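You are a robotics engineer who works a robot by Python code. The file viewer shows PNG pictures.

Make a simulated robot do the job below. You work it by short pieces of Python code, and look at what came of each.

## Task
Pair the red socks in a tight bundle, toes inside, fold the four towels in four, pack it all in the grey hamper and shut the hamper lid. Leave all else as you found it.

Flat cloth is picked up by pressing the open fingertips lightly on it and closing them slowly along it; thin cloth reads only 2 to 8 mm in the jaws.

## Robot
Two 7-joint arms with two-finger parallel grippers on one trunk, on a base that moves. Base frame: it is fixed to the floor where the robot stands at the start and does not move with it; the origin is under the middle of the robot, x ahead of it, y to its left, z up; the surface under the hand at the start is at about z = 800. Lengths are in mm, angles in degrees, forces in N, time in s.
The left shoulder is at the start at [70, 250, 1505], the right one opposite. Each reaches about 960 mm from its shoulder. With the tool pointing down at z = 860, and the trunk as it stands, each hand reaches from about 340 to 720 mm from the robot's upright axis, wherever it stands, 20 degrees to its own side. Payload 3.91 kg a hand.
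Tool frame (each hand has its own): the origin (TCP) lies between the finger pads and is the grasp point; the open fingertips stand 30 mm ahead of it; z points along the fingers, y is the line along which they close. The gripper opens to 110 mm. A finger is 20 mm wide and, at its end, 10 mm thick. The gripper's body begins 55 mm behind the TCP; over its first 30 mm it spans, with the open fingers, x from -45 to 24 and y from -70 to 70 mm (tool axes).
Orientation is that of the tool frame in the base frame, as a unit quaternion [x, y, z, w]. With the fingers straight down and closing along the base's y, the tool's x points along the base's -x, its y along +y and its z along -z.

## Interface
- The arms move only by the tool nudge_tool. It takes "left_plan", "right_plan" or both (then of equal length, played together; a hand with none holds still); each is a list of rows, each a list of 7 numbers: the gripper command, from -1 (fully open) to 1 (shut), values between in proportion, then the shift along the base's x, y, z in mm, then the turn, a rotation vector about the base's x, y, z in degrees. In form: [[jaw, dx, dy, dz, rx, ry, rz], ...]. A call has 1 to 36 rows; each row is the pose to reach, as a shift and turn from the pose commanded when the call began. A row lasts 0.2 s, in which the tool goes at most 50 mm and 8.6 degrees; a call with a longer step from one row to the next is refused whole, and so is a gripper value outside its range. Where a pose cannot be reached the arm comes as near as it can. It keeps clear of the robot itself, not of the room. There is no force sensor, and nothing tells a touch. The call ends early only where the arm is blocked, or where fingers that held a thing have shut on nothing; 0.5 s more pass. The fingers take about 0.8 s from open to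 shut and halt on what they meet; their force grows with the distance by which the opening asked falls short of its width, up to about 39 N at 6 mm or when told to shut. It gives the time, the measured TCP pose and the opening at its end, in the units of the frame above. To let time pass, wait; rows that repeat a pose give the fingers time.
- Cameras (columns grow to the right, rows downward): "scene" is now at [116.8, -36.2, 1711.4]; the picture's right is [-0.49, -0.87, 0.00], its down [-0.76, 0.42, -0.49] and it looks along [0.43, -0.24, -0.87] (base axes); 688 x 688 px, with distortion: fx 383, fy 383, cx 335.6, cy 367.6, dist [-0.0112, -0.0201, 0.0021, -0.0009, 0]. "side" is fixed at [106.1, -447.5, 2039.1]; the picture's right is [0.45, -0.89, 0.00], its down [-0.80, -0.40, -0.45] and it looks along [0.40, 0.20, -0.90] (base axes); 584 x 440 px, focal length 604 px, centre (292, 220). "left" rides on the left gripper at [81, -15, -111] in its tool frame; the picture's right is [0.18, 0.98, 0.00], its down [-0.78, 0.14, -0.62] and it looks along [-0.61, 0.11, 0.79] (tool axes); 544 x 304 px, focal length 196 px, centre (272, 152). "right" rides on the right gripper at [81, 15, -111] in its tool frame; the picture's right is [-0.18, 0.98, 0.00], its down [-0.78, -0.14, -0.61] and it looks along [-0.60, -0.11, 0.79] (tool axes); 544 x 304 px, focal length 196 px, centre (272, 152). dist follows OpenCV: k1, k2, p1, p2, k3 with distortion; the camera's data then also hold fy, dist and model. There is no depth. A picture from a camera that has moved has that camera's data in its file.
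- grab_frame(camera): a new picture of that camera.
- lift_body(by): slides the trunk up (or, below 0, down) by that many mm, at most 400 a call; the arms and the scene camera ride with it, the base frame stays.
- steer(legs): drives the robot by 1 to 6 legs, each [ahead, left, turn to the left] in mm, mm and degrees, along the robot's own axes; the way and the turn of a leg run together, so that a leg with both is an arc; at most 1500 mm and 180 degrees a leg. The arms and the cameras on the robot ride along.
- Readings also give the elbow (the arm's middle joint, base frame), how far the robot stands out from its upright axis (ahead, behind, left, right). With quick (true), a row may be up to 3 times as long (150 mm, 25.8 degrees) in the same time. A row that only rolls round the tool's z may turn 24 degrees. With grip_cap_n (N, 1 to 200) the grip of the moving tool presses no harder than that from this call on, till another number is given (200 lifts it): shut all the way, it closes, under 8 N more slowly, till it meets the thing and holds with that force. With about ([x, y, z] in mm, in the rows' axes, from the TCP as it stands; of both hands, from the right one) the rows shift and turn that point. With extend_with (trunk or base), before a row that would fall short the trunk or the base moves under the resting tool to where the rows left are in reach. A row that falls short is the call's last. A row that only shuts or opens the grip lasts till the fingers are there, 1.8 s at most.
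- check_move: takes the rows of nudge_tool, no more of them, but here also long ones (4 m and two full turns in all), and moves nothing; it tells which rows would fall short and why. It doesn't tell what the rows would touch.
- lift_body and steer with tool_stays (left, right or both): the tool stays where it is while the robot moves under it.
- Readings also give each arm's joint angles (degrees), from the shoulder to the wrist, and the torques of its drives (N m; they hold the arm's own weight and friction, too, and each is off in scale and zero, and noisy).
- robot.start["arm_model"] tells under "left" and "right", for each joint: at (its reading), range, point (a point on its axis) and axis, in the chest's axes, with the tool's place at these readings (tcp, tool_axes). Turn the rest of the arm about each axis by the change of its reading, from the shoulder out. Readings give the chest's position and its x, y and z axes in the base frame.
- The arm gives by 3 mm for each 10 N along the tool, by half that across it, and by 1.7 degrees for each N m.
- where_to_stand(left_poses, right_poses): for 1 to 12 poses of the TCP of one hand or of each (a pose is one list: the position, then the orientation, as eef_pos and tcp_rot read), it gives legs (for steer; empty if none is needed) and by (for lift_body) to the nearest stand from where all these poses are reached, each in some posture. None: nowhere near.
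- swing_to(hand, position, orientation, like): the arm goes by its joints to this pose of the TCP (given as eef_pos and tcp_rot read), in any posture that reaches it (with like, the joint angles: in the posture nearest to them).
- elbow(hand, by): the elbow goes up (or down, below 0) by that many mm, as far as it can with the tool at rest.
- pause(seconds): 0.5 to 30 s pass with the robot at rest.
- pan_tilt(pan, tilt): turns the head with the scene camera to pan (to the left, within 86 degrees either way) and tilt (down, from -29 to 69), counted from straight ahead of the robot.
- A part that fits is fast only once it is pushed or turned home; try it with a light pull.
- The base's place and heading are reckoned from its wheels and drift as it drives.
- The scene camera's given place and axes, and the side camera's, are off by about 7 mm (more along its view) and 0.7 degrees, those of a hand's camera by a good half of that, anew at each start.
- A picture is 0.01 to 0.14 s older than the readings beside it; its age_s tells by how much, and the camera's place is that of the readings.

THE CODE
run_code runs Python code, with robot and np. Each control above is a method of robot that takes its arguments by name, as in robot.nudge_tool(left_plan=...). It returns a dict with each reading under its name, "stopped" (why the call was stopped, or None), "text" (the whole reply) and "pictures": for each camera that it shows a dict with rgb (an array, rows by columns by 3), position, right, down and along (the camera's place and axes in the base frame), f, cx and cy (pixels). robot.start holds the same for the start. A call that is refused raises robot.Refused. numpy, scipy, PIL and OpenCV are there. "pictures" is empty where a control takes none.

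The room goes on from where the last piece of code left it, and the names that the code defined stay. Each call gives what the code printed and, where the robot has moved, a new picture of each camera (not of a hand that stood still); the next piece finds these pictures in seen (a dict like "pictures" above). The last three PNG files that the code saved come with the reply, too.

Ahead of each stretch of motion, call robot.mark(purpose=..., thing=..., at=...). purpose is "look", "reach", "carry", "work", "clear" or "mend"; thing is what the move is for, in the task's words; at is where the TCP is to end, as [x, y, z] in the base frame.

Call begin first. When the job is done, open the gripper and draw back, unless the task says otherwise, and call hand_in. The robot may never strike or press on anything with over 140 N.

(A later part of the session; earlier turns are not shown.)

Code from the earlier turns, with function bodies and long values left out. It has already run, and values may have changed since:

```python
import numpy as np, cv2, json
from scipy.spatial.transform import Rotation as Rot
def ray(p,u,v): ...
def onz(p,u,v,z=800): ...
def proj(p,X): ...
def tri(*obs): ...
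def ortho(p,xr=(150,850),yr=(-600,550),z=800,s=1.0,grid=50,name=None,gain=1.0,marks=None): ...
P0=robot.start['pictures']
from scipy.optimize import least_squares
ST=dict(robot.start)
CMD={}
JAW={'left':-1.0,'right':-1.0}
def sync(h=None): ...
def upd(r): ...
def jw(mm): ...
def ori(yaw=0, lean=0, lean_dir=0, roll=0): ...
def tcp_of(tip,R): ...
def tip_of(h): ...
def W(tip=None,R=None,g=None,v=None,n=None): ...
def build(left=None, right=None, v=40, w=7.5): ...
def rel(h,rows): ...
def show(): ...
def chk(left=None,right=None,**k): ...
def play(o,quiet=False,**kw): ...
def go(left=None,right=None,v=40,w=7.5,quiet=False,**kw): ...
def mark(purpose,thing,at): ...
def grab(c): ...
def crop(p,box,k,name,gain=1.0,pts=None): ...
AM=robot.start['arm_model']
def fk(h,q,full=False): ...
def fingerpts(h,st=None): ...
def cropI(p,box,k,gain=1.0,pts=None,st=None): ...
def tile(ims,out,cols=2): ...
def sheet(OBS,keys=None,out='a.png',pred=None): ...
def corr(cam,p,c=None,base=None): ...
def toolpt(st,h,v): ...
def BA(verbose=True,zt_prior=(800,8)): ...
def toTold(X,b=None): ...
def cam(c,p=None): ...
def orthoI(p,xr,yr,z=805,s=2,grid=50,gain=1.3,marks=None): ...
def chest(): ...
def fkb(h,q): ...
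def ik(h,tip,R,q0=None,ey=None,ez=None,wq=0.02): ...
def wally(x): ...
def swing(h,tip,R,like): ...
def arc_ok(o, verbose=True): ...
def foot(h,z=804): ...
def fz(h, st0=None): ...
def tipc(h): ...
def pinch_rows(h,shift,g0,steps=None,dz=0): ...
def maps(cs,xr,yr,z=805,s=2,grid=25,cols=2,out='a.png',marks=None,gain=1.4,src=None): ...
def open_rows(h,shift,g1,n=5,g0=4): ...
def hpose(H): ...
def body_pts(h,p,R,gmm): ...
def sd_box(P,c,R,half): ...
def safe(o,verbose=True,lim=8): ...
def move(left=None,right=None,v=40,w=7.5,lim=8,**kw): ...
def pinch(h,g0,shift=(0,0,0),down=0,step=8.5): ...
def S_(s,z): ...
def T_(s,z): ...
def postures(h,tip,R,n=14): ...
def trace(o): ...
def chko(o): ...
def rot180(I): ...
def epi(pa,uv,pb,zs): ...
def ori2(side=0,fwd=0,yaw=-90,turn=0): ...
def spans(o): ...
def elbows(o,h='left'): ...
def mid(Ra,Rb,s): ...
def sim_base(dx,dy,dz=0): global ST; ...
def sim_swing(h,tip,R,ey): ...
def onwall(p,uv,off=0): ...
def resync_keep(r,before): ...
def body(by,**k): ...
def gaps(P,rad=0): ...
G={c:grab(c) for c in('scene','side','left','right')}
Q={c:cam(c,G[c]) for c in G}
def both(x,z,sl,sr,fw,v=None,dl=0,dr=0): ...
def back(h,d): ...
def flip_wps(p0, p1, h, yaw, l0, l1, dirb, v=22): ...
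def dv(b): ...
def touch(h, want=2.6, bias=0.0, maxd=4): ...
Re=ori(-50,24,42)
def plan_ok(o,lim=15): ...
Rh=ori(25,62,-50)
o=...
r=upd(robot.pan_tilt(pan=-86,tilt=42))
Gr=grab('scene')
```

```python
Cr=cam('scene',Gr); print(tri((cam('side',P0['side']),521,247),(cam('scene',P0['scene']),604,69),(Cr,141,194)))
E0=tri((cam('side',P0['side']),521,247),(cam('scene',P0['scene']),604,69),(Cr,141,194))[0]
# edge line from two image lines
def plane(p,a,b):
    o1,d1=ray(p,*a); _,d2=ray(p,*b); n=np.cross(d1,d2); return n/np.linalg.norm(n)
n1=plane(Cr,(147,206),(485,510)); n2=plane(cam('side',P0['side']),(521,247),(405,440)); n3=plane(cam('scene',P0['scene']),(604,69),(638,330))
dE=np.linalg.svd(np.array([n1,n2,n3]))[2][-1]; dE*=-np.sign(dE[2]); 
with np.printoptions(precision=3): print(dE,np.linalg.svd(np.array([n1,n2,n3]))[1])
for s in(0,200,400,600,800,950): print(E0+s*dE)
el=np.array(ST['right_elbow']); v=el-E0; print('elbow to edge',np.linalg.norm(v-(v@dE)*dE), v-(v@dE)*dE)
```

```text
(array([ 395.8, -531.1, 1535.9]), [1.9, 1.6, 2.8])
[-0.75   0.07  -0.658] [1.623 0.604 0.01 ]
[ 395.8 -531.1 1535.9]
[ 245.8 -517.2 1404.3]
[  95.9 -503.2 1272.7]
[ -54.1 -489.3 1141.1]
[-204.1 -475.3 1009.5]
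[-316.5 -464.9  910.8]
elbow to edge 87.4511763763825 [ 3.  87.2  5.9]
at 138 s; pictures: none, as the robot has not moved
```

```python
_g0=gaps
def gaps(P,rad=0):
    g=_g0(P,rad); v=P-(E0+[0,8,-8]); t=np.clip(v@dE,0,1000); d=np.linalg.norm(v-t[:,None]*dE,axis=1)
    g['easel']=min(d.min(),(P[:,1]-(-545+0.0933*(396-P[:,0]))).min())-rad
    return g
import inspect
def safe(o,verbose=True,lim=8):
    ok=True; B={}
    for h,rows in o.items():
        q=np.array(ST[h+'_joint angles'],float); G={}; E=[]; B[h]=[]; prev=(CMD[h][0],CMD[h][1],JAW[h])
        for k,(p,R,g) in enumerate(rows):
            q,e,el=ik(h,p+30*R.apply([0,0,1]),R,q); pts=fkb(h,q)[2]; E.append(np.r_[el,e,q[5],q[6],q[3]])
            Pb=np.r_[body_pts(h,p,R,(1-g)*55),body_pts(h,(p+prev[0])/2,R,(1-g)*55)]; prev=(p,R,g)
            arm=np.r_[np.linspace(pts[3],pts[5],9),[p-140*R.apply([0,0,1])]]; B[h].append((Pb,arm))
            for nm,PP,rad in(('hand',Pb,0),('arm',arm,55),('upper',np.linspace(pts[1],pts[3],6),65),('elbow',pts[3:4],80)):
                gg=gaps(PP,rad)
                zz=PP[:,2][(PP[:,0]>60)] if nm!='hand' else body_pts(h,p,R,0)[20:,2]
                if len(zz): gg['table']=zz.min()-rad-800
                for kk,v in gg.items():
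                    if v<G.get(nm+'-'+kk,(1e9,))[0]: G[nm+'-'+kk]=(round(float(v)),k)
        E=np.array(E); near={k:v for k,v in G.items() if v[0]<45}
        if verbose: print(h,len(rows),'rows; elbow end',E[-1,:3],'y range',E[:,1].min().round(),E[:,1].max().round(),'ik err %.1f'%E[:,3].max(),'q4',E[:,6].min().round(),E[:,6].max().round(),'q6',E[:,4].min().round(),'q7',E[:,5].min().round(),E[:,5].max().round(),near)
        if any(v[0]<(lim if k.startswith('hand') else max(lim,22)) for k,v in G.items()) or E[:,3].max()>3: ok=False
    from scipy.spatial.distance import cdist
    for h in('left','right'):
        if h not in B:
            pts=fkb(h,ST[h+'_joint angles'])[2]; B[h]=[(body_pts(h,*CMD[h],(1-JAW[h])*55),np.linspace(pts[3],pts[5],9))]*len(next(iter(o.values())))
    d=min(min(cdist(a[0],b[0]).min()-8,cdist(a[1],b[1]).min()-100,cdist(a[0],b[1]).min()-50,cdist(a[1],b[0]).min()-50) for a,b in zip(B['left'],B['right']))
    if d<60 and verbose: print('hands gap %.0f'%d)
    if d<lim: ok=False
    if not ok and verbose: print('NOT SAFE')
    return ok
JAW['left']=1.0; JAW['right']=jw(60)
r=upd(robot.elbow(hand='right',by=-55)); print(r['stopped'],ST['right_elbow'])
r=upd(robot.pan_tilt(pan=3,tilt=58))
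Rh=ori(25,62,-50)
o=build(left=[W([450,165,1030],ori(-14,32,-24),v=35),W([480,190,1155],ori(8,50,-42)),W([510,190,1270],Rh,v=28)],
        right=[W([285,-65,980],ori(-12,35,28)),W([310,-35,998],ori(12,58,33)),W([335,-10,1020],ori(35,80,35),60)],v=40)
mark('mend','white towel',tcp_of([510,190,1270],Rh))
if plan_ok(o): play(o)
```

```text
None [-118.1, -311.3, 1133.1]
left 13 rows; elbow end [ 117.7  290.  1121.6] y range 290.0 359.0 ik err 0.0 q4 95.0 116.0 q6 -92.0 q7 3.0 37.0 {}
right 13 rows; elbow end [-140.5 -333.6 1151.9] y range -381.0 -320.0 ik err 0.0 q4 114.0 130.0 q6 -73.0 q7 31.0 55.0 {'elbow-easel': (36, 8)}
check: every row is in reach
rows 13 t 145.5 wall 5
left tip [ 511.4  190.3 1269.9] err [ 1.3  0.3 -0.1] w 2.2 elb [117.9, 291.1, 1121.0] q [20.5, -5.6, -0.6, 115.8, 43.1, -92.2, 37.9]
right tip [ 336.4  -10.4 1020.3] err [ 1.4 -0.5  0.4] w 59.5 elb [-140.0, -335.2, 1153.0] q [-31.8, 18.9, -20.2, 114.7, -27.3, 1.7, 31.5]
at 146 s; pictures: scene, right, left, side
```

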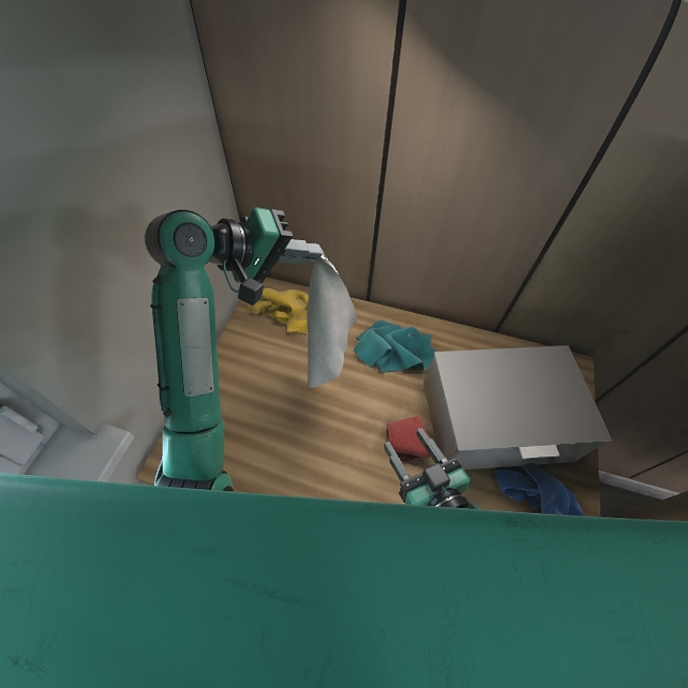

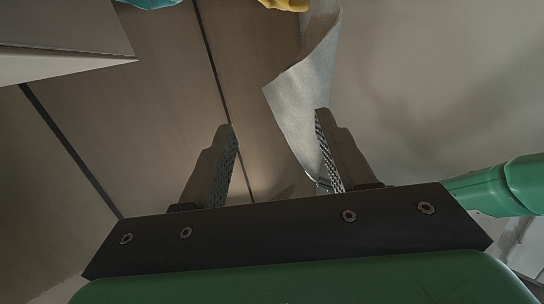

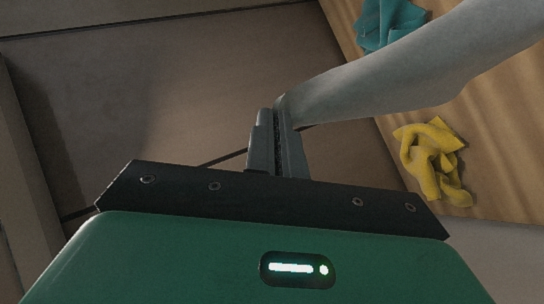

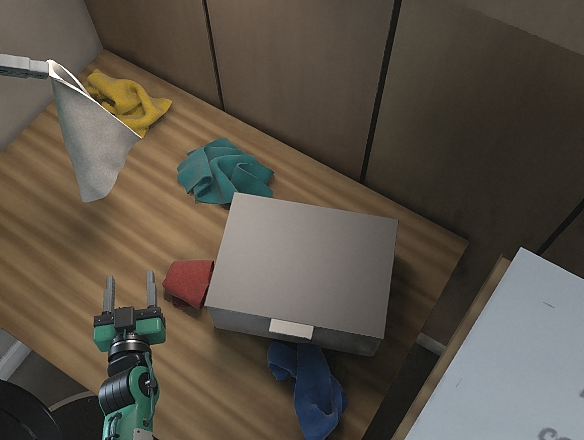

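```python
def look():
    global G,Q
    G={c:grab(c) for c in('scene','side','left','right')}; Q={c:cam(c,G[c]) for c in G}
look()
tile([cropI(G['scene'],(275,235,395,400),5,1.7),cropI(G['side'],(35,50,155,215),5,1.5),cropI(G['right'],(240,0,360,200),5,2.2)],'a.png',3)
cropI(G['left'],(250,0,544,170),4,2.2).save('b.png')
```

```text
at 150 s; pictures: a.png, b.png
```

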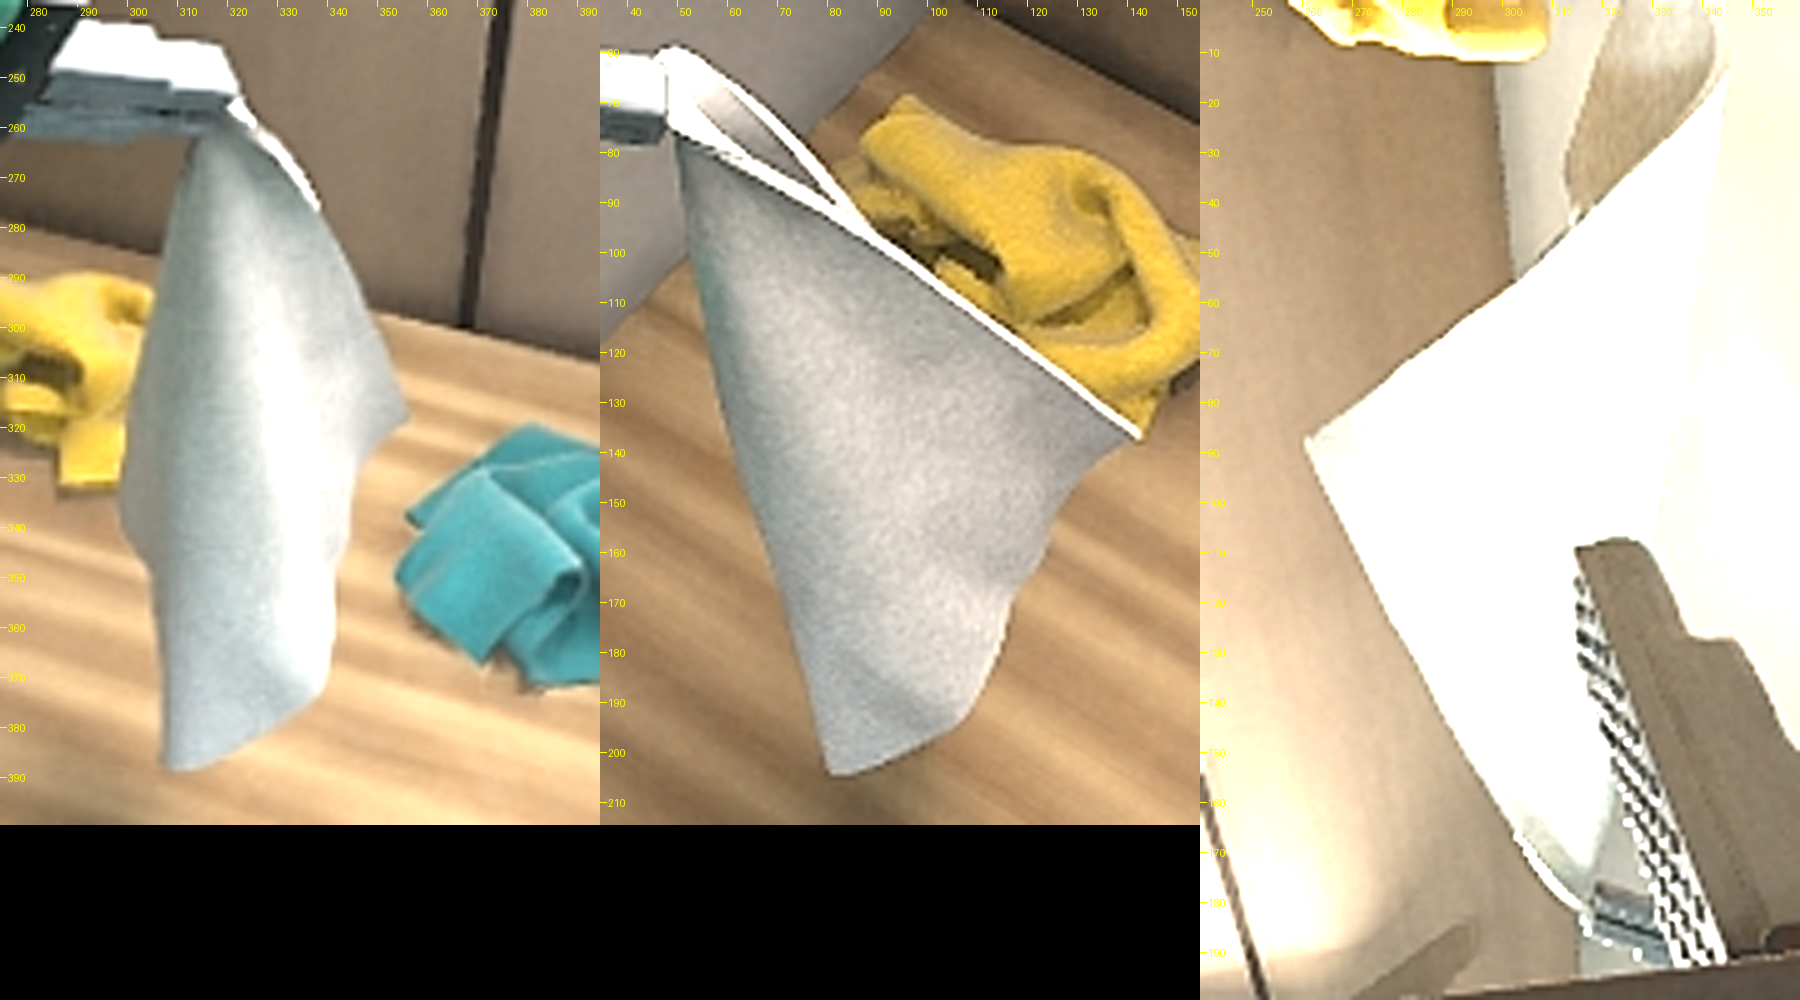

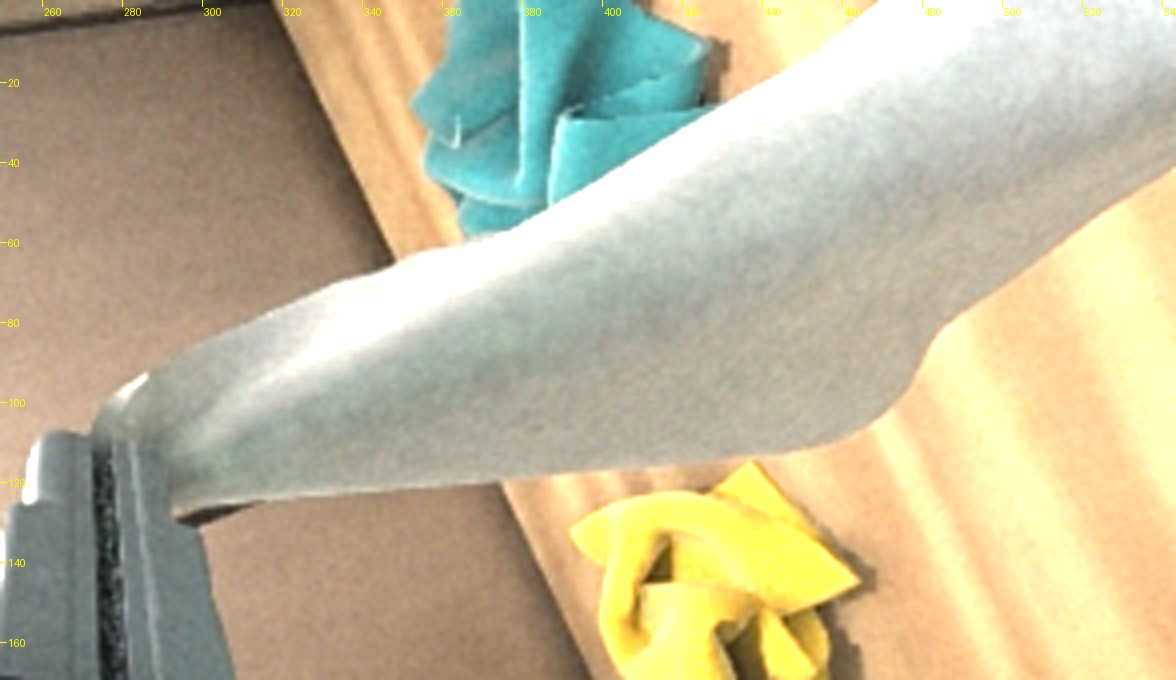

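```python
B,e=tri((Q['scene'],356,317.5),(Q['side'],143,137),(Q['right'],260.5,88)); A=tip_of('left'); print(B,e,B-A,np.linalg.norm(B-A),np.degrees(np.arctan2(*(B-A)[1::-1])))
print(tri((Q['scene'],308,388),(Q['side'],81,204)), tri((Q['scene'],339,373),(Q['side'],107,194)))
for rot,tip in((-45,[500,230,1270]),(-60,[480,230,1270]),(-75,[450,230,1270]),(-90,[430,230,1270])):
    for ln in(62,45):
        o=build(left=[W(tip,ori(25+rot,ln,-50+rot))]); print(rot,ln,end=' '); safe(o)
```

```text
[ 587.8  124.3 1033.9] [3.8, 1.9, 3.9] [  76.4  -66.  -236. ] 256.7408256994099 -40.82890306106919
(array([439.7, 207. , 933.5]), [2.7, 2.7]) (array([463.4, 140.6, 988. ]), [1.1, 1.1])
-45 62 left 6 rows; elbow end [ 200.7  392.3 1182.7] y range 309.0 392.0 ik err 0.0 q4 87.0 111.0 q6 -113.0 q7 13.0 33.0 {}
-45 45 left 7 rows; elbow end [ 216.   429.8 1209.4] y range 311.0 430.0 ik err 0.0 q4 91.0 112.0 q6 -113.0 q7 17.0 35.0 {}
-60 62 left 8 rows; elbow end [ 213.3  447.1 1215. ] y range 308.0 447.0 ik err 0.0 q4 81.0 112.0 q6 -113.0 q7 6.0 33.0 {}
-60 45 left 9 rows; elbow end [ 225.9  468.8 1240.5] y range 310.0 469.0 ik err 0.0 q4 87.0 113.0 q6 -113.0 q7 9.0 34.0 {'upper-wall': (41, 8), 'elbow-wall': (26, 8)}
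-75 62 left 10 rows; elbow end [ 225.2  491.9 1256.4] y range 307.0 492.0 ik err 0.0 q4 78.0 112.0 q6 -113.0 q7 -3.0 34.0 {'arm-wall': (28, 9), 'upper-wall': (18, 9), 'elbow-wall': (3, 9)}
NOT SAFE
-75 45 left 11 rows; elbow end [ 233.2  501.6 1274.6] y range 309.0 502.0 ik err 0.0 q4 86.0 113.0 q6 -113.0 q7 -0.0 34.0 {'arm-wall': (18, 10), 'upper-wall': (8, 10), 'elbow-wall': (-7, 10)}
NOT SAFE
-90 62 left 12 rows; elbow end [ 250.7  518.2 1319. ] y range 307.0 518.0 ik err 0.0 q4 75.0 112.0 q6 -113.0 q7 -16.0 34.0 {'arm-wall': (-1, 11), 'upper-wall': (-11, 11), 'elbow-wall': (-26, 11)}
NOT SAFE
-90 45 left 13 rows; elbow end [ 249.6  520.6 1319.9] y range 308.0 521.0 ik err 0.0 q4 84.0 113.0 q6 -113.0 q7 -12.0 34.0 {'arm-wall': (-3, 12), 'upper-wall': (-13, 12), 'elbow-wall': (-28, 12)}
NOT SAFE
at 150 s; pictures: none, as the robot has not moved
```

```python
Rh=ori(-30,62,-105); Ra=ori(72,86,72)
o=build(left=[W([500,215,1270],ori(-3,62,-78),v=15),W([490,240,1270],Rh,v=15)],right=[W([400,20,1032],ori(54,84,54),v=25),W([455,70,1040],Ra,50,v=25)],w=6)
mark('reach','white towel',tcp_of([455,70,1040],Ra))
if plan_ok(o): play(o)
```

```text
left 10 rows; elbow end [ 209.4  438.  1206.9] y range 305.0 438.0 ik err 0.0 q4 82.0 113.0 q6 -113.0 q7 7.0 34.0 {}
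right 10 rows; elbow end [ 160.1 -403.9 1179.6] y range -420.0 -357.0 ik err 0.0 q4 91.0 113.0 q6 2.0 q7 34.0 55.0 {'hand-hamper': (14, 7), 'arm-easel': (25, 4), 'upper-easel': (15, 4), 'elbow-easel': (0, 4)}
NOT SAFE
at 150 s; pictures: none, as the robot has not moved
```

```python
look()
Bp=tip_of('left')+[-10,-100,-236]
def around(c,X,hw=70,hh=70,k=5,gain=1.5,pts=None):
    u,v=proj(Q[c],X); return cropI(G[c],(u-hw,v-hh,u+hw,v+hh),k,gain,pts)
tile([around('scene',Bp,gain=1.6),around('side',Bp),around('right',Bp,gain=1.8),around('left',Bp,gain=2)],'a.png')
```

```text
at 151 s; pictures: a.png
```

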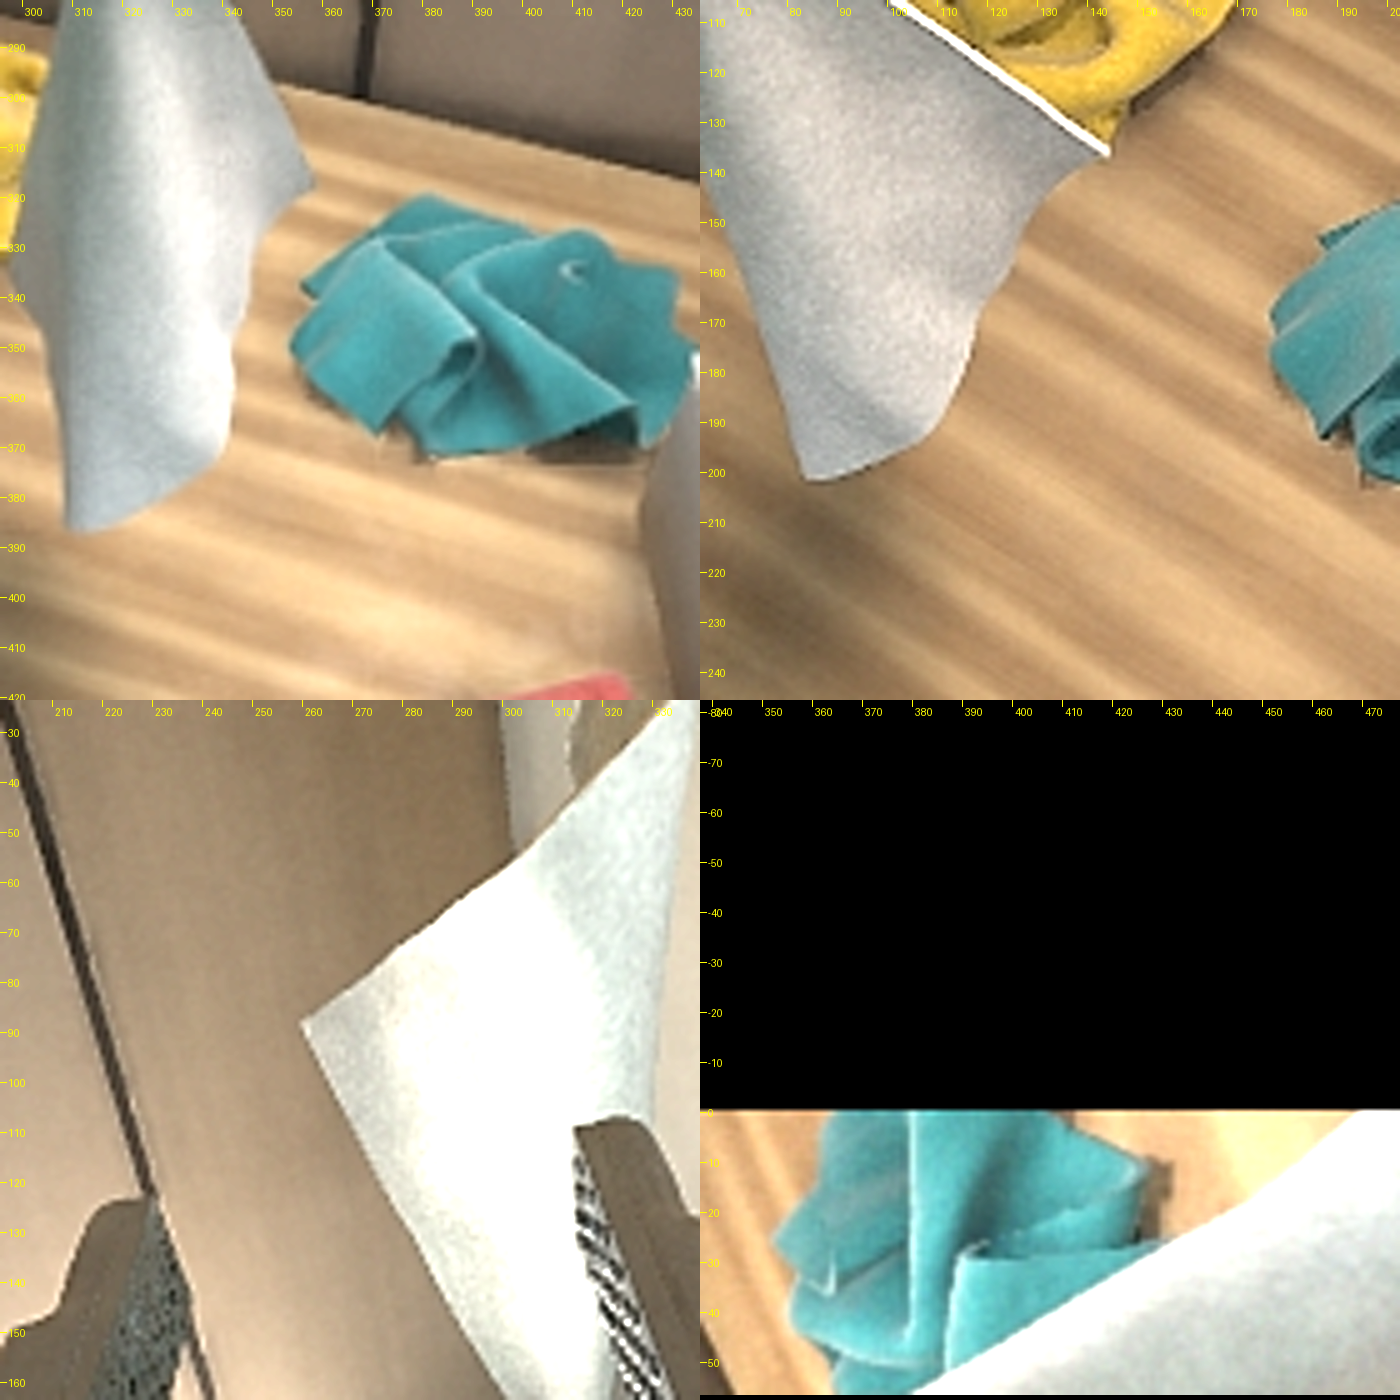

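```python
def circle(h):
    q=np.array(ST[h+'_joint angles']); pts=fkb(h,q)[2]; s,e,w=pts[1],pts[3],pts[5]; a=(w-s)/np.linalg.norm(w-s); c=s+a*((e-s)@a)
    dn=np.array([0,0,-1.]); dn-=a*(dn@a); dn/=np.linalg.norm(dn); r=np.linalg.norm(e-c); print(h,'elbow',e,'lowest',c+r*dn)
    return e,c+r*dn
class pretend:
    def __init__(s,**dz): s.dz=dz
    def __enter__(s):
        s.old={h:ST[h+'_joint angles'] for h in('left','right')}
        for h,d in s.dz.items():
            q=np.array(ST[h+'_joint angles']); z0=fkb(h,q)[2][3][2]
            for f in np.linspace(.25,1,4): q,e,el=ik(h,tipc(h),CMD[h][1],q,ez=z0+d*f,wq=0.002)
            ST[h+'_joint angles']=list(q); print('pretend',h,el)
    def __exit__(s,*a):
        for h,q in s.old.items(): ST[h+'_joint angles']=q
circle('right'); circle('left')
Ra=ori(68,84,68)
o=build(left=[W([500,215,1270],ori(-3,62,-78),v=15),W([490,240,1270],Rh,v=15)],right=[W([385,50,1036],ori(48,82,48),v=25),W([455,80,1042],Ra,50,v=25)],w=6)
safe(o)
with pretend(right=-18): safe(o)
```

```text
right elbow [-142.1 -334.1 1153.1] lowest [-178.7 -266.3 1150. ]
left elbow [ 115.9  291.8 1120.8] lowest [ 113.5  320.4 1119.5]
left 10 rows; elbow end [ 209.4  438.  1206.9] y range 305.0 438.0 ik err 0.0 q4 82.0 113.0 q6 -113.0 q7 7.0 34.0 {}
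right 10 rows; elbow end [ 162.7 -404.8 1181.4] y range -407.0 -344.0 ik err 0.0 q4 95.0 114.0 q6 -1.0 q7 33.0 51.0 {'hand-hamper': (36, 9), 'upper-easel': (41, 5), 'elbow-easel': (26, 5)}
pretend right [-177.5 -264.  1148.8]
left 10 rows; elbow end [ 209.4  438.  1206.9] y range 305.0 438.0 ik err 0.0 q4 82.0 113.0 q6 -113.0 q7 7.0 34.0 {}
right 10 rows; elbow end [  37.9 -277.7 1097. ] y range -280.0 -269.0 ik err 0.0 q4 95.0 114.0 q6 14.0 q7 89.0 99.0 {'hand-hamper': (36, 9)}
at 151 s; pictures: none, as the robot has not moved
```

```python
def clear(o,h):
    q=np.array(ST[h+'_joint angles'],float); m=1e9; emax=0; q6=[]
    for p,R,g in o[h]:
        q,e,el=ik(h,p+30*R.apply([0,0,1]),R,q); m=min(m,min(gaps(el[None],80).values())); emax=max(emax,e); q6.append(q[5])
    return round(m),round(emax,1),el.round(),q.round()
for ln in(84,72,62):
  for b in(68,55):
    for midp,mb in(([385,60,1036],44),([380,90,1045],38),([420,70,1040],40)):
        o=build(right=[W(midp,ori(mb,(80+ln)/2,mb),v=25),W([460,105,1042],ori(b,ln,b),50,v=25)],w=6); print(ln,b,midp,clear(o,'right'))
```

```text
84 68 [385, 60, 1036] (47, np.float64(0.0), array([ 175., -388., 1176.]), array([ 20.,  36., -59.,  93., -15.,  14.,  50.]))
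84 68 [380, 90, 1045] (55, np.float64(0.0), array([ 177., -388., 1177.]), array([ 20.,  36., -60.,  93., -13.,  14.,  48.]))
84 68 [420, 70, 1040] (56, np.float64(0.0), array([ 177., -388., 1177.]), array([ 20.,  36., -60.,  93., -14.,  14.,  48.]))
84 55 [385, 60, 1036] (54, np.float64(0.0), array([ 109., -359., 1136.]), array([  8.,  29., -47.,  98., -16.,   3.,  42.]))
84 55 [380, 90, 1045] (79, np.float64(0.0), array([ 109., -360., 1136.]), array([  8.,  29., -47.,  98., -15.,   3.,  41.]))
84 55 [420, 70, 1040] (69, np.float64(0.0), array([ 109., -359., 1136.]), array([  8.,  29., -47.,  98., -16.,   3.,  41.]))
72 68 [385, 60, 1036] (33, np.float64(0.0), array([ 241., -408., 1234.]), array([ 35.,  41., -78.,  99.,   5.,  -1.,  41.]))
72 68 [380, 90, 1045] (39, np.float64(0.0), array([ 240., -408., 1234.]), array([ 35.,  41., -78.,  99.,   9.,  -1.,  37.]))
72 68 [420, 70, 1040] (40, np.float64(0.0), array([ 240., -408., 1234.]), array([ 35.,  41., -78.,  99.,   6.,  -1.,  39.]))
72 55 [385, 60, 1036] (38, np.float64(0.0), array([ 163., -387., 1169.]), array([ 17.,  35., -58., 104.,   0., -14.,  35.]))
72 55 [380, 90, 1045] (58, np.float64(0.0), array([ 159., -385., 1167.]), array([ 17.,  35., -57., 104.,   3., -14.,  31.]))
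72 55 [420, 70, 1040] (57, np.float64(0.0), array([ 162., -386., 1168.]), array([ 17.,  35., -58., 104.,   1., -14.,  34.]))
62 68 [385, 60, 1036] (30, np.float64(0.0), array([ 270., -407., 1262.]), array([ 43.,  42., -84., 103.,  29., -13.,  23.]))
62 68 [380, 90, 1045] (42, np.float64(0.0), array([ 263., -407., 1254.]), array([ 41.,  42., -81., 103.,  34., -14.,  16.]))
62 68 [420, 70, 1040] (42, np.float64(0.0), array([ 268., -407., 1259.]), array([ 42.,  42., -83., 103.,  30., -13.,  21.]))
62 55 [385, 60, 1036] (29, np.float64(0.0), array([ 188., -386., 1181.]), array([ 22.,  36., -61., 107.,  15., -27.,  25.]))
62 55 [380, 90, 1045] (63, np.float64(0.0), array([ 176., -381., 1172.]), array([ 20.,  35., -57., 107.,  18., -28.,  20.]))
62 55 [420, 70, 1040] (50, np.float64(0.0), array([ 185., -385., 1179.]), array([ 21.,  36., -60., 107.,  16., -27.,  23.]))
at 151 s; pictures: none, as the robot has not moved
```

```python
Ra=ori(62,86,62); Rh=ori(-30,62,-105)
o=build(left=[W([500,228,1270],ori(-3,62,-78),v=15),W([490,262,1270],Rh,v=15)],right=[W([390,70,1042],ori(41,83,41),v=25),W([455,105,1042],Ra,50,v=25)],w=6)
mark('reach','white towel',tcp_of([455,105,1042],Ra))
if plan_ok(o): play(o)
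```

```text
left 10 rows; elbow end [ 206.2  456.5 1213.2] y range 306.0 456.0 ik err 0.0 q4 80.0 113.0 q6 -113.0 q7 6.0 34.0 {'arm-wall': (40, 9), 'elbow-wall': (41, 9)}
right 10 rows; elbow end [ 132.9 -372.9 1149.8] y range -373.0 -321.0 ik err 0.0 q4 95.0 114.0 q6 -3.0 q7 32.0 45.0 {}
check: every row is in reach
rows 10 t 154.2 wall 4
left tip [ 492.   262.7 1269.4] err [ 1.9  0.7 -0.6] w 2.2 elb [198.9, 499.1, 1231.0] q [43.6, 23.8, -22.1, 81.8, 101.7, -105.4, 5.8]
right tip [ 456.1  105.9 1042.2] err [1.1 0.8 0.2] w 50.2 elb [133.8, -376.0, 1150.1] q [11.5, 32.5, -51.4, 96.0, -15.5, 10.8, 43.7]
at 154 s; pictures: scene, right, left, side
```

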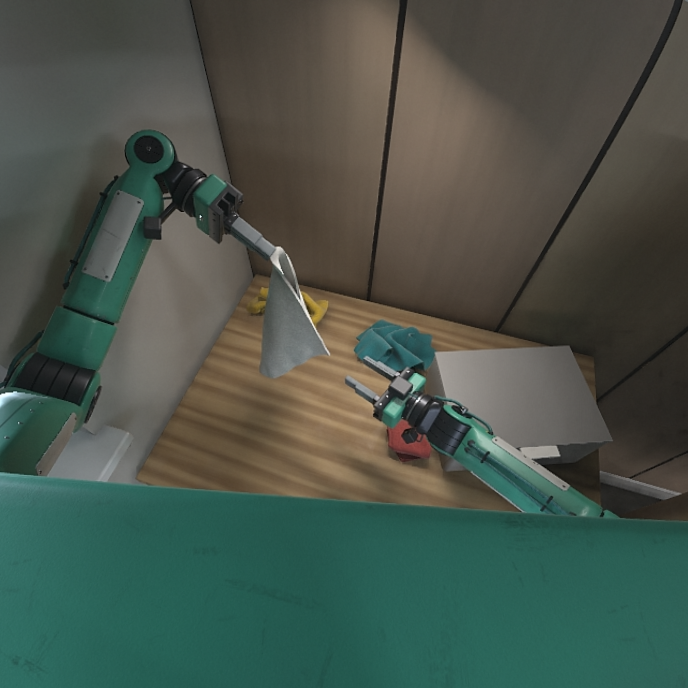

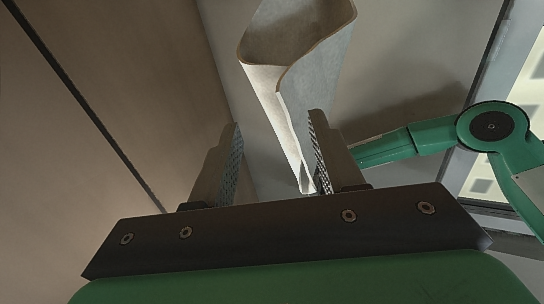

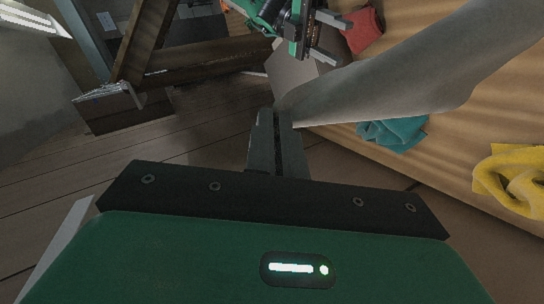

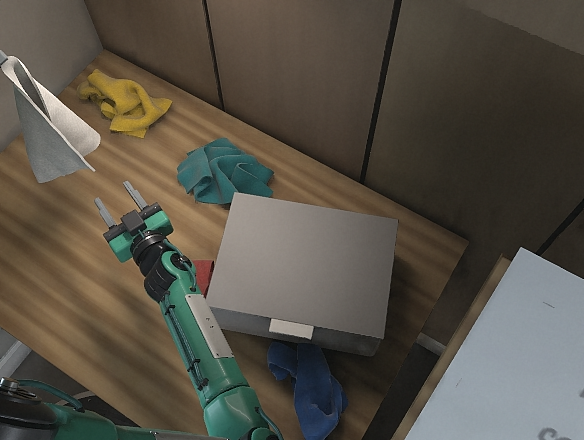

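```python
def ik(h,tip,R,q0=None,ey=None,ez=None,wq=0.02):
    q0=np.array(ST[h+'_joint angles'] if q0 is None else q0,float); rg=np.array(AM[h]['range']); p=tcp_of(tip,R)
    def res(q):
        t,A,pts=fkb(h,q); r=list(t-p)+list(np.degrees((Rot.from_matrix(A)*R.inv()).as_rotvec())*5)+list((q-q0)*wq)
        r+=list(0.12*np.maximum(0,rg[:,0]+10-q))+list(0.12*np.maximum(0,q-rg[:,1]+10))
        if ey is not None: r.append((pts[3][1]-ey)*0.1)
        if ez is not None: r.append((pts[3][2]-ez)*0.1)
        return r
    o=least_squares(res,np.clip(q0,rg[:,0]+1.1,rg[:,1]-1.1),bounds=(rg[:,0]+1,rg[:,1]-1))
    t,A,pts=fkb(h,o.x); return o.x,np.linalg.norm(o.fun[:6]),pts[3]
look()
Bp=np.array([485,165,1035.])
tile([around('scene',Bp,60,60,6,1.5),around('side',Bp,60,60,6,1.4),cropI(G['right'],(220,30,340,150),6,1.4),cropI(G['side'],(0,40,120,160),6,1.3)],'a.png')
```

```text
at 156 s; pictures: a.png
```

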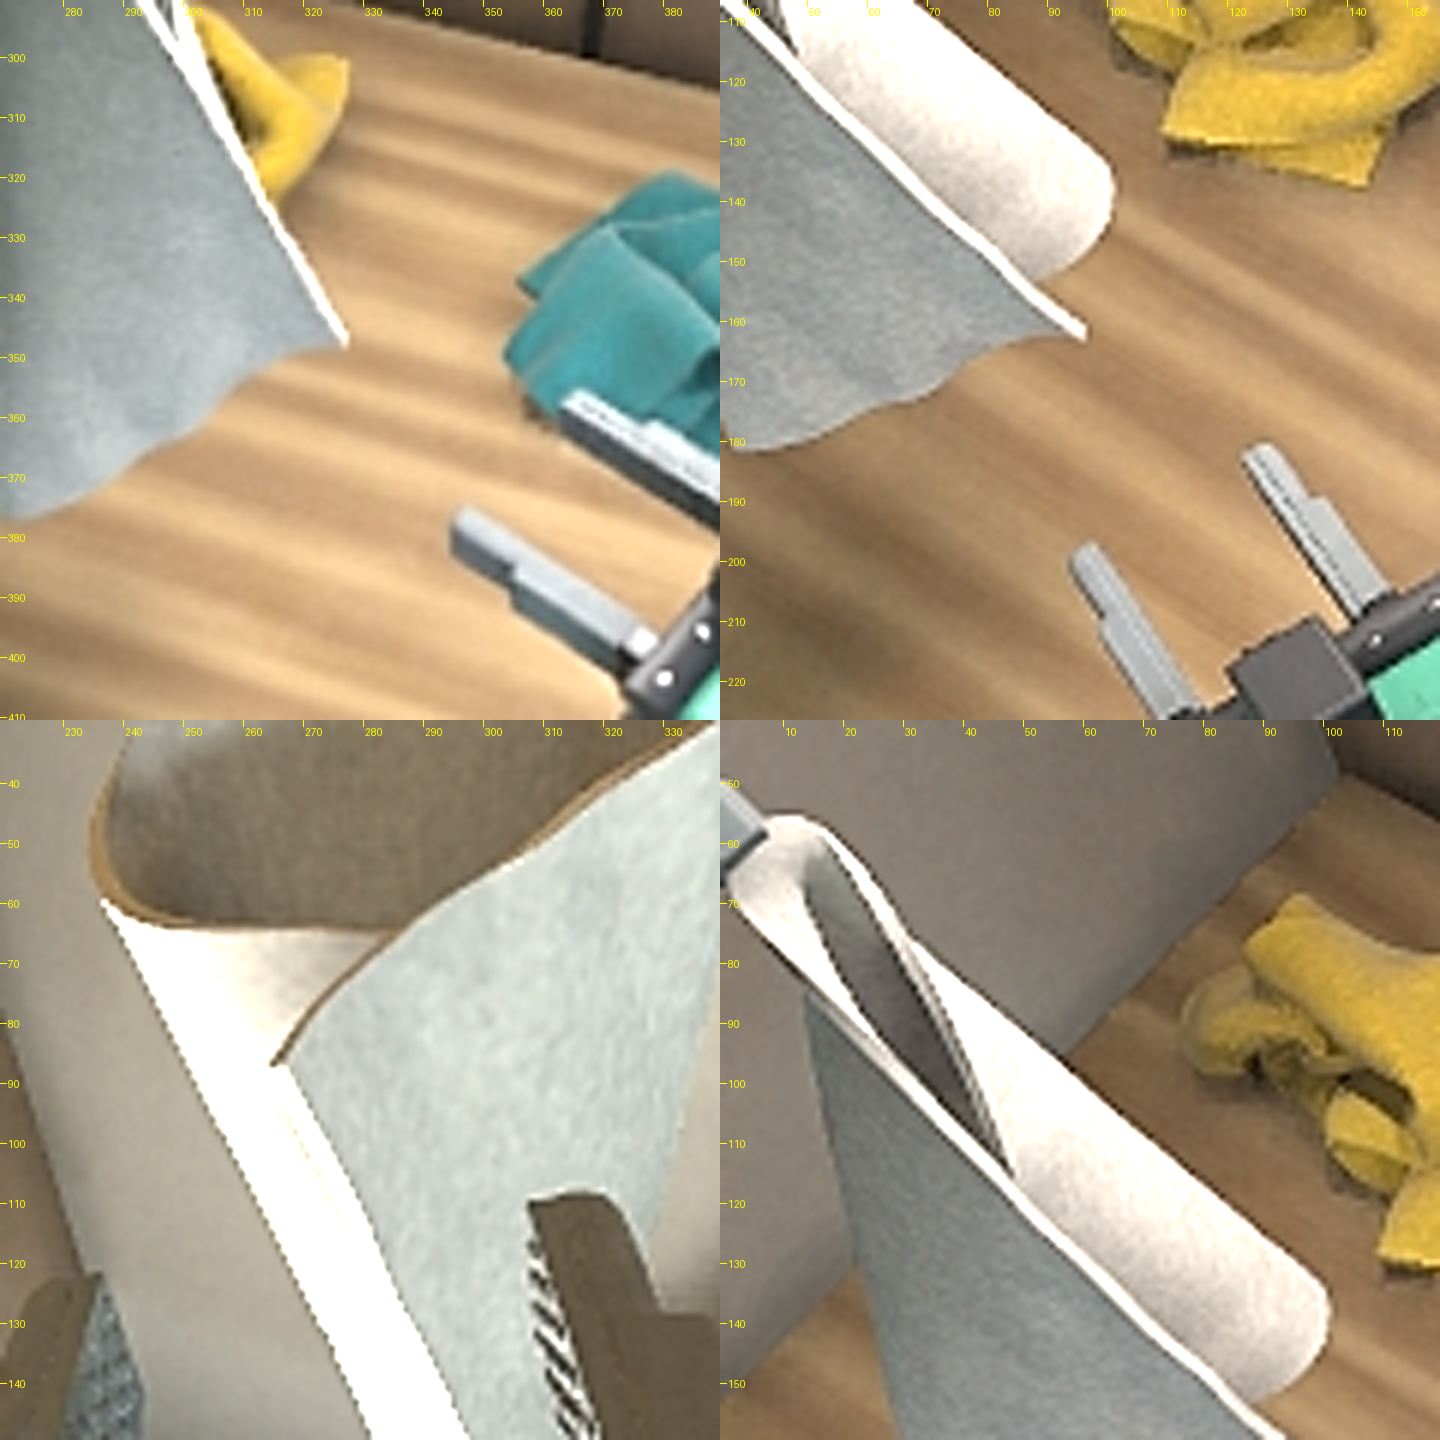

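```python
B,e=tri((Q['scene'],327,348),(Q['side'],96,162.5),(Q['right'],265,87)); print(B,e,B-tip_of('left'))
Ra=ori(68,88,68); tgt=B+Ra.apply([-4,0,24]); pre=tgt-Ra.apply([0,0,40])
mark('reach','white towel',tcp_of(tgt,Ra))
o=build(right=[W(pre,Ra,50,v=20),W(tgt,Ra,42,v=18),W(tgt,Ra,0,n=3),W(n=1)])
if plan_ok(o): play(o)
look()
tile([around('scene',tgt,60,60,6,1.5),around('side',tgt,60,60,6,1.4),cropI(G['right'],(210,40,330,160),6,1.4)],'a.png')
print(np.linalg.norm(tip_of('left')-tip_of('right')))
```

```text
[ 496.9  173.3 1032. ] [2.4, 1.1, 3.4] [   4.9  -89.4 -237.4]
right 10 rows; elbow end [ 209.7 -292.3 1147. ] y range -361.0 -292.0 ik err 0.0 q4 79.0 92.0 q6 13.0 q7 45.0 47.0 {}
check: every row is in reach
rows 10 t 164.1 wall 7
left tip [ 492.1  263.2 1269.1] err [ 2.   1.2 -0.9] w 2.2 elb [198.9, 499.1, 1231.0] q [43.6, 23.8, -22.1, 81.9, 101.7, -105.4, 5.9]
right tip [ 506.3  195.8 1035.1] err [ 0.5  0.1 -0.1] w 3.4 elb [208.8, -295.9, 1147.1] q [24.7, 21.9, -59.2, 79.3, -15.4, 17.3, 46.6]
243.85806226976385
at 164 s; pictures: scene, right, side, a.png
```

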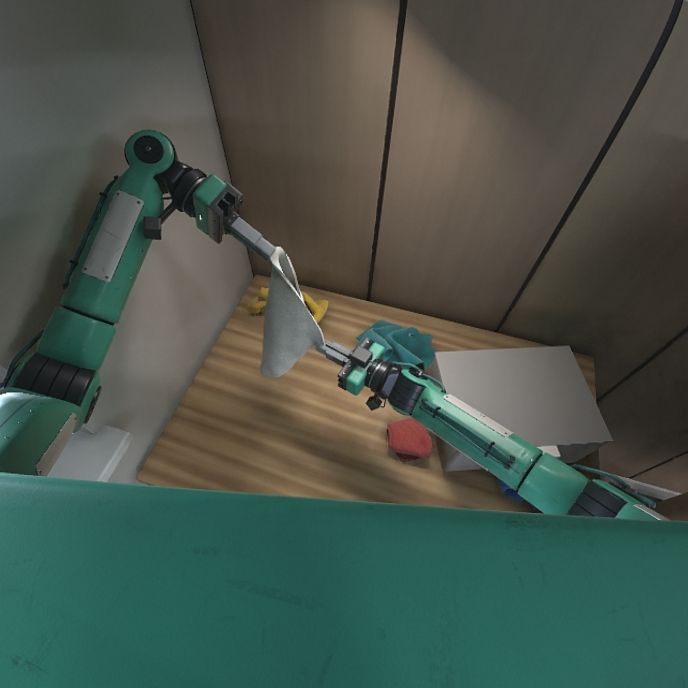

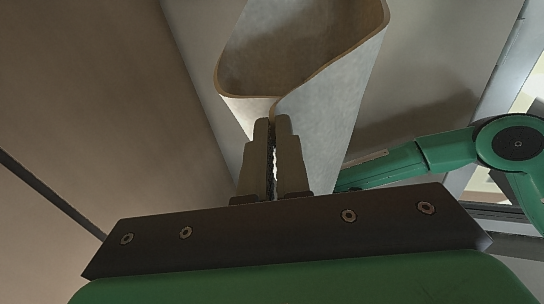

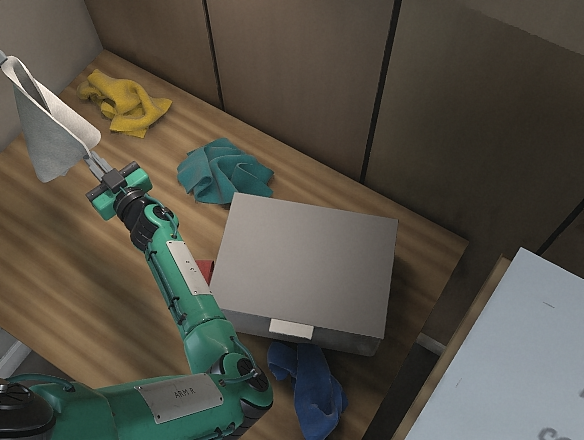

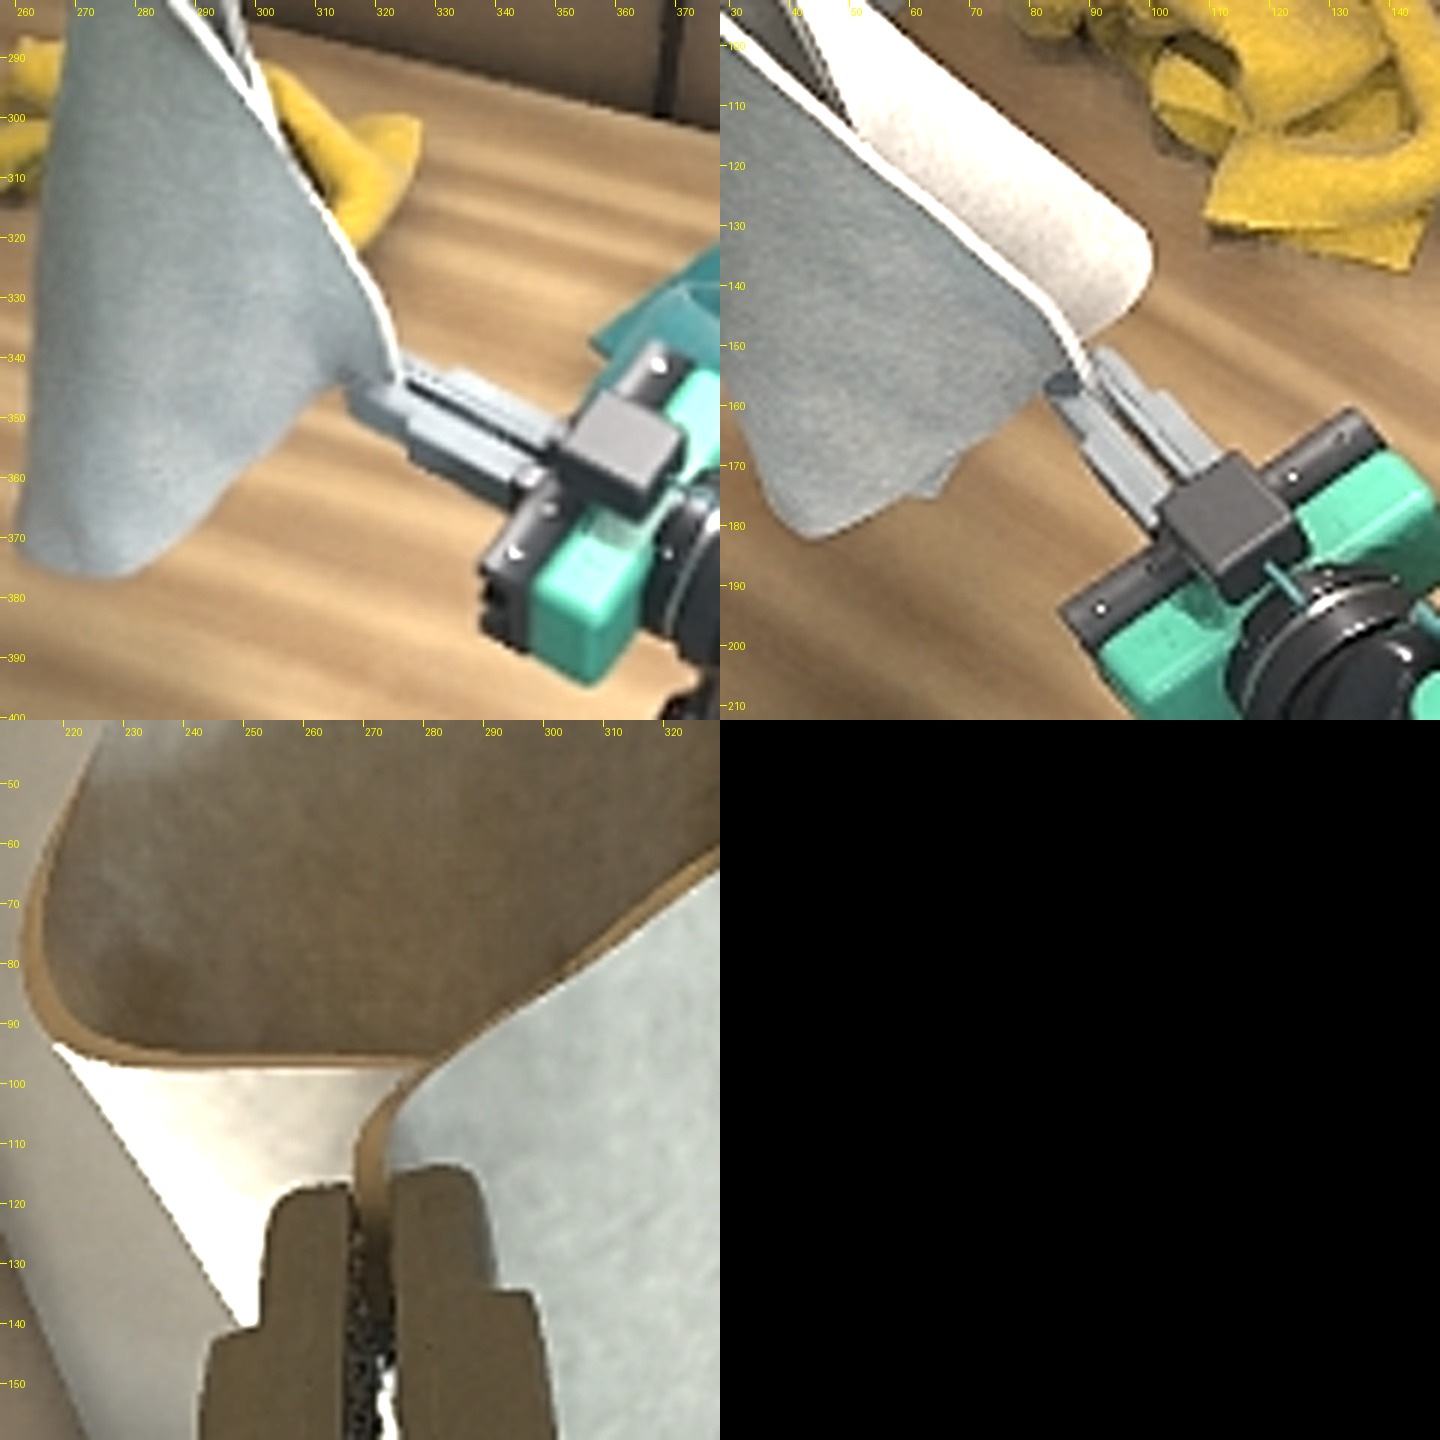

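```python
def spread(pl,Rl,pr,Rr_,span,n=4,v=24):
    l0,r0=tipc('left'),tipc('right'); pl=np.array(pl,float); pr=np.array(pr,float); Lw=[];Rw=[]
    d0=l0-r0; d1=pl-pr; s0=np.linalg.norm(d0); s1=np.linalg.norm(d1)
    for s in np.linspace(0,1,n+1)[1:]:
        m=(l0+r0)/2*(1-s)+(pl+pr)/2*s; d=d0*(1-s)+d1*s; d*=(s0*(1-s)+s1*s-span*np.sin(np.pi*s))/np.linalg.norm(d)
        Lw.append(W(m+d/2,mid(CMD['left'][1],Rl,s),v=v)); Rw.append(W(m-d/2,mid(CMD['right'][1],Rr_,s),v=v))
    return Lw,Rw
RfL=ori2(-14,36,90); RfR=ori2(16,36,90)
o=build(*spread([425,310,1115],RfL,[425,70,1119],RfR,12)); print(spans(o)); safe(o)
print(elbows(o)[:,:3]); print(elbows(o,'right')[:,:3])
```

```text
[242.1 239.3 236.6 234.5 232.6 231.3 230.6 230.1 230.3 231.3 232.5 233.4 235.3 237.7 240. ]
left 15 rows; elbow end [ -13.6  462.3 1116.1] y range 462.0 539.0 ik err 0.0 q4 85.0 124.0 q6 -101.0 q7 12.0 105.0 {'arm-wall': (-3, 6), 'upper-wall': (-13, 6), 'elbow-wall': (-28, 6)}
right 15 rows; elbow end [ 385.3 -335.7 1395.3] y range -388.0 -314.0 ik err 0.0 q4 83.0 125.0 q6 -72.0 q7 23.0 49.0 {}
NOT SAFE
[[ 181.8  507.9 1220.2]
 [ 161.6  516.1 1210.2]
 [ 141.1  523.3 1201.3]
 [ 120.8  529.4 1193.5]
 [ 100.6  534.3 1186.6]
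 [  81.   537.8 1180.4]
 [  62.6  539.4 1174.7]
 [  45.8  538.8 1169. ]
 [  30.6  535.9 1163. ]
 [  17.3  530.3 1156.4]
 [   6.6  521.5 1148.9]
 [  -1.5  509.6 1140.7]
 [  -7.4  495.5 1132.2]
 [ -11.5  479.6 1123.9]
 [ -13.6  462.3 1116.1]]
[[ 220.1 -313.9 1160.8]
 [ 233.3 -333.7 1177.9]
 [ 249.5 -351.  1198.7]
 [ 267.  -364.8 1222.2]
 [ 284.3 -375.4 1247.2]
 [ 299.8 -382.8 1271.7]
 [ 313.  -387.1 1294.2]
 [ 324.3 -388.4 1313.8]
 [ 334.1 -387.8 1331.2]
 [ 342.9 -385.2 1346.4]
 [ 351.4 -380.1 1359.3]
 [ 359.9 -372.3 1370.1]
 [ 368.4 -362.4 1379.6]
 [ 376.9 -350.2 1388. ]
 [ 385.3 -335.7 1395.3]]
at 164 s; pictures: none, as the robot has not moved
```

```python
circle('left'); circle('right')
with pretend(left=-22,right=-22):
    for sl,sr,fw in((-14,16,36),(-8,10,36),(-5,5,42)):
        o=build(*spread([425,305,1115],ori2(sl,fw,90),[425,65,1119],ori2(sr,fw,90),12)); safe(o)
```

```text
left elbow [ 199.6  500.4 1230.7] lowest [ 223.   375.1 1194.1]
right elbow [ 209.6 -293.8 1147.6] lowest [  85.9 -157.8 1091.2]
pretend left [ 206.5  463.3 1213. ]
pretend right [ 176.6 -271.7 1125.7]
left 15 rows; elbow end [ -14.8  416.1 1100.3] y range 416.0 505.0 ik err 0.0 q4 86.0 124.0 q6 -105.0 q7 12.0 99.0 {'arm-wall': (27, 2), 'upper-wall': (18, 4), 'elbow-wall': (3, 4)}
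right 15 rows; elbow end [ 412.9 -286.8 1489.9] y range -375.0 -287.0 ik err 0.0 q4 83.0 126.0 q6 -65.0 q7 41.0 76.0 {}
NOT SAFE
left 15 rows; elbow end [ -11.8  397.8 1096. ] y range 398.0 503.0 ik err 0.0 q4 86.0 125.0 q6 -105.0 q7 12.0 100.0 {'arm-wall': (29, 2), 'upper-wall': (20, 4), 'elbow-wall': (5, 4)}
right 15 rows; elbow end [ 418.5 -262.8 1491.3] y range -370.0 -263.0 ik err 0.0 q4 84.0 125.0 q6 -71.0 q7 40.0 76.0 {}
NOT SAFE
left 15 rows; elbow end [ -38.2  351.  1087.1] y range 351.0 497.0 ik err 0.0 q4 86.0 126.0 q6 -105.0 q7 12.0 94.0 {'arm-wall': (28, 2), 'upper-wall': (24, 3), 'elbow-wall': (9, 3)}
right 15 rows; elbow end [ 414.3 -264.7 1431.5] y range -369.0 -265.0 ik err 0.0 q4 84.0 124.0 q6 -85.0 q7 35.0 74.0 {}
NOT SAFE
at 164 s; pictures: none, as the robot has not moved
```

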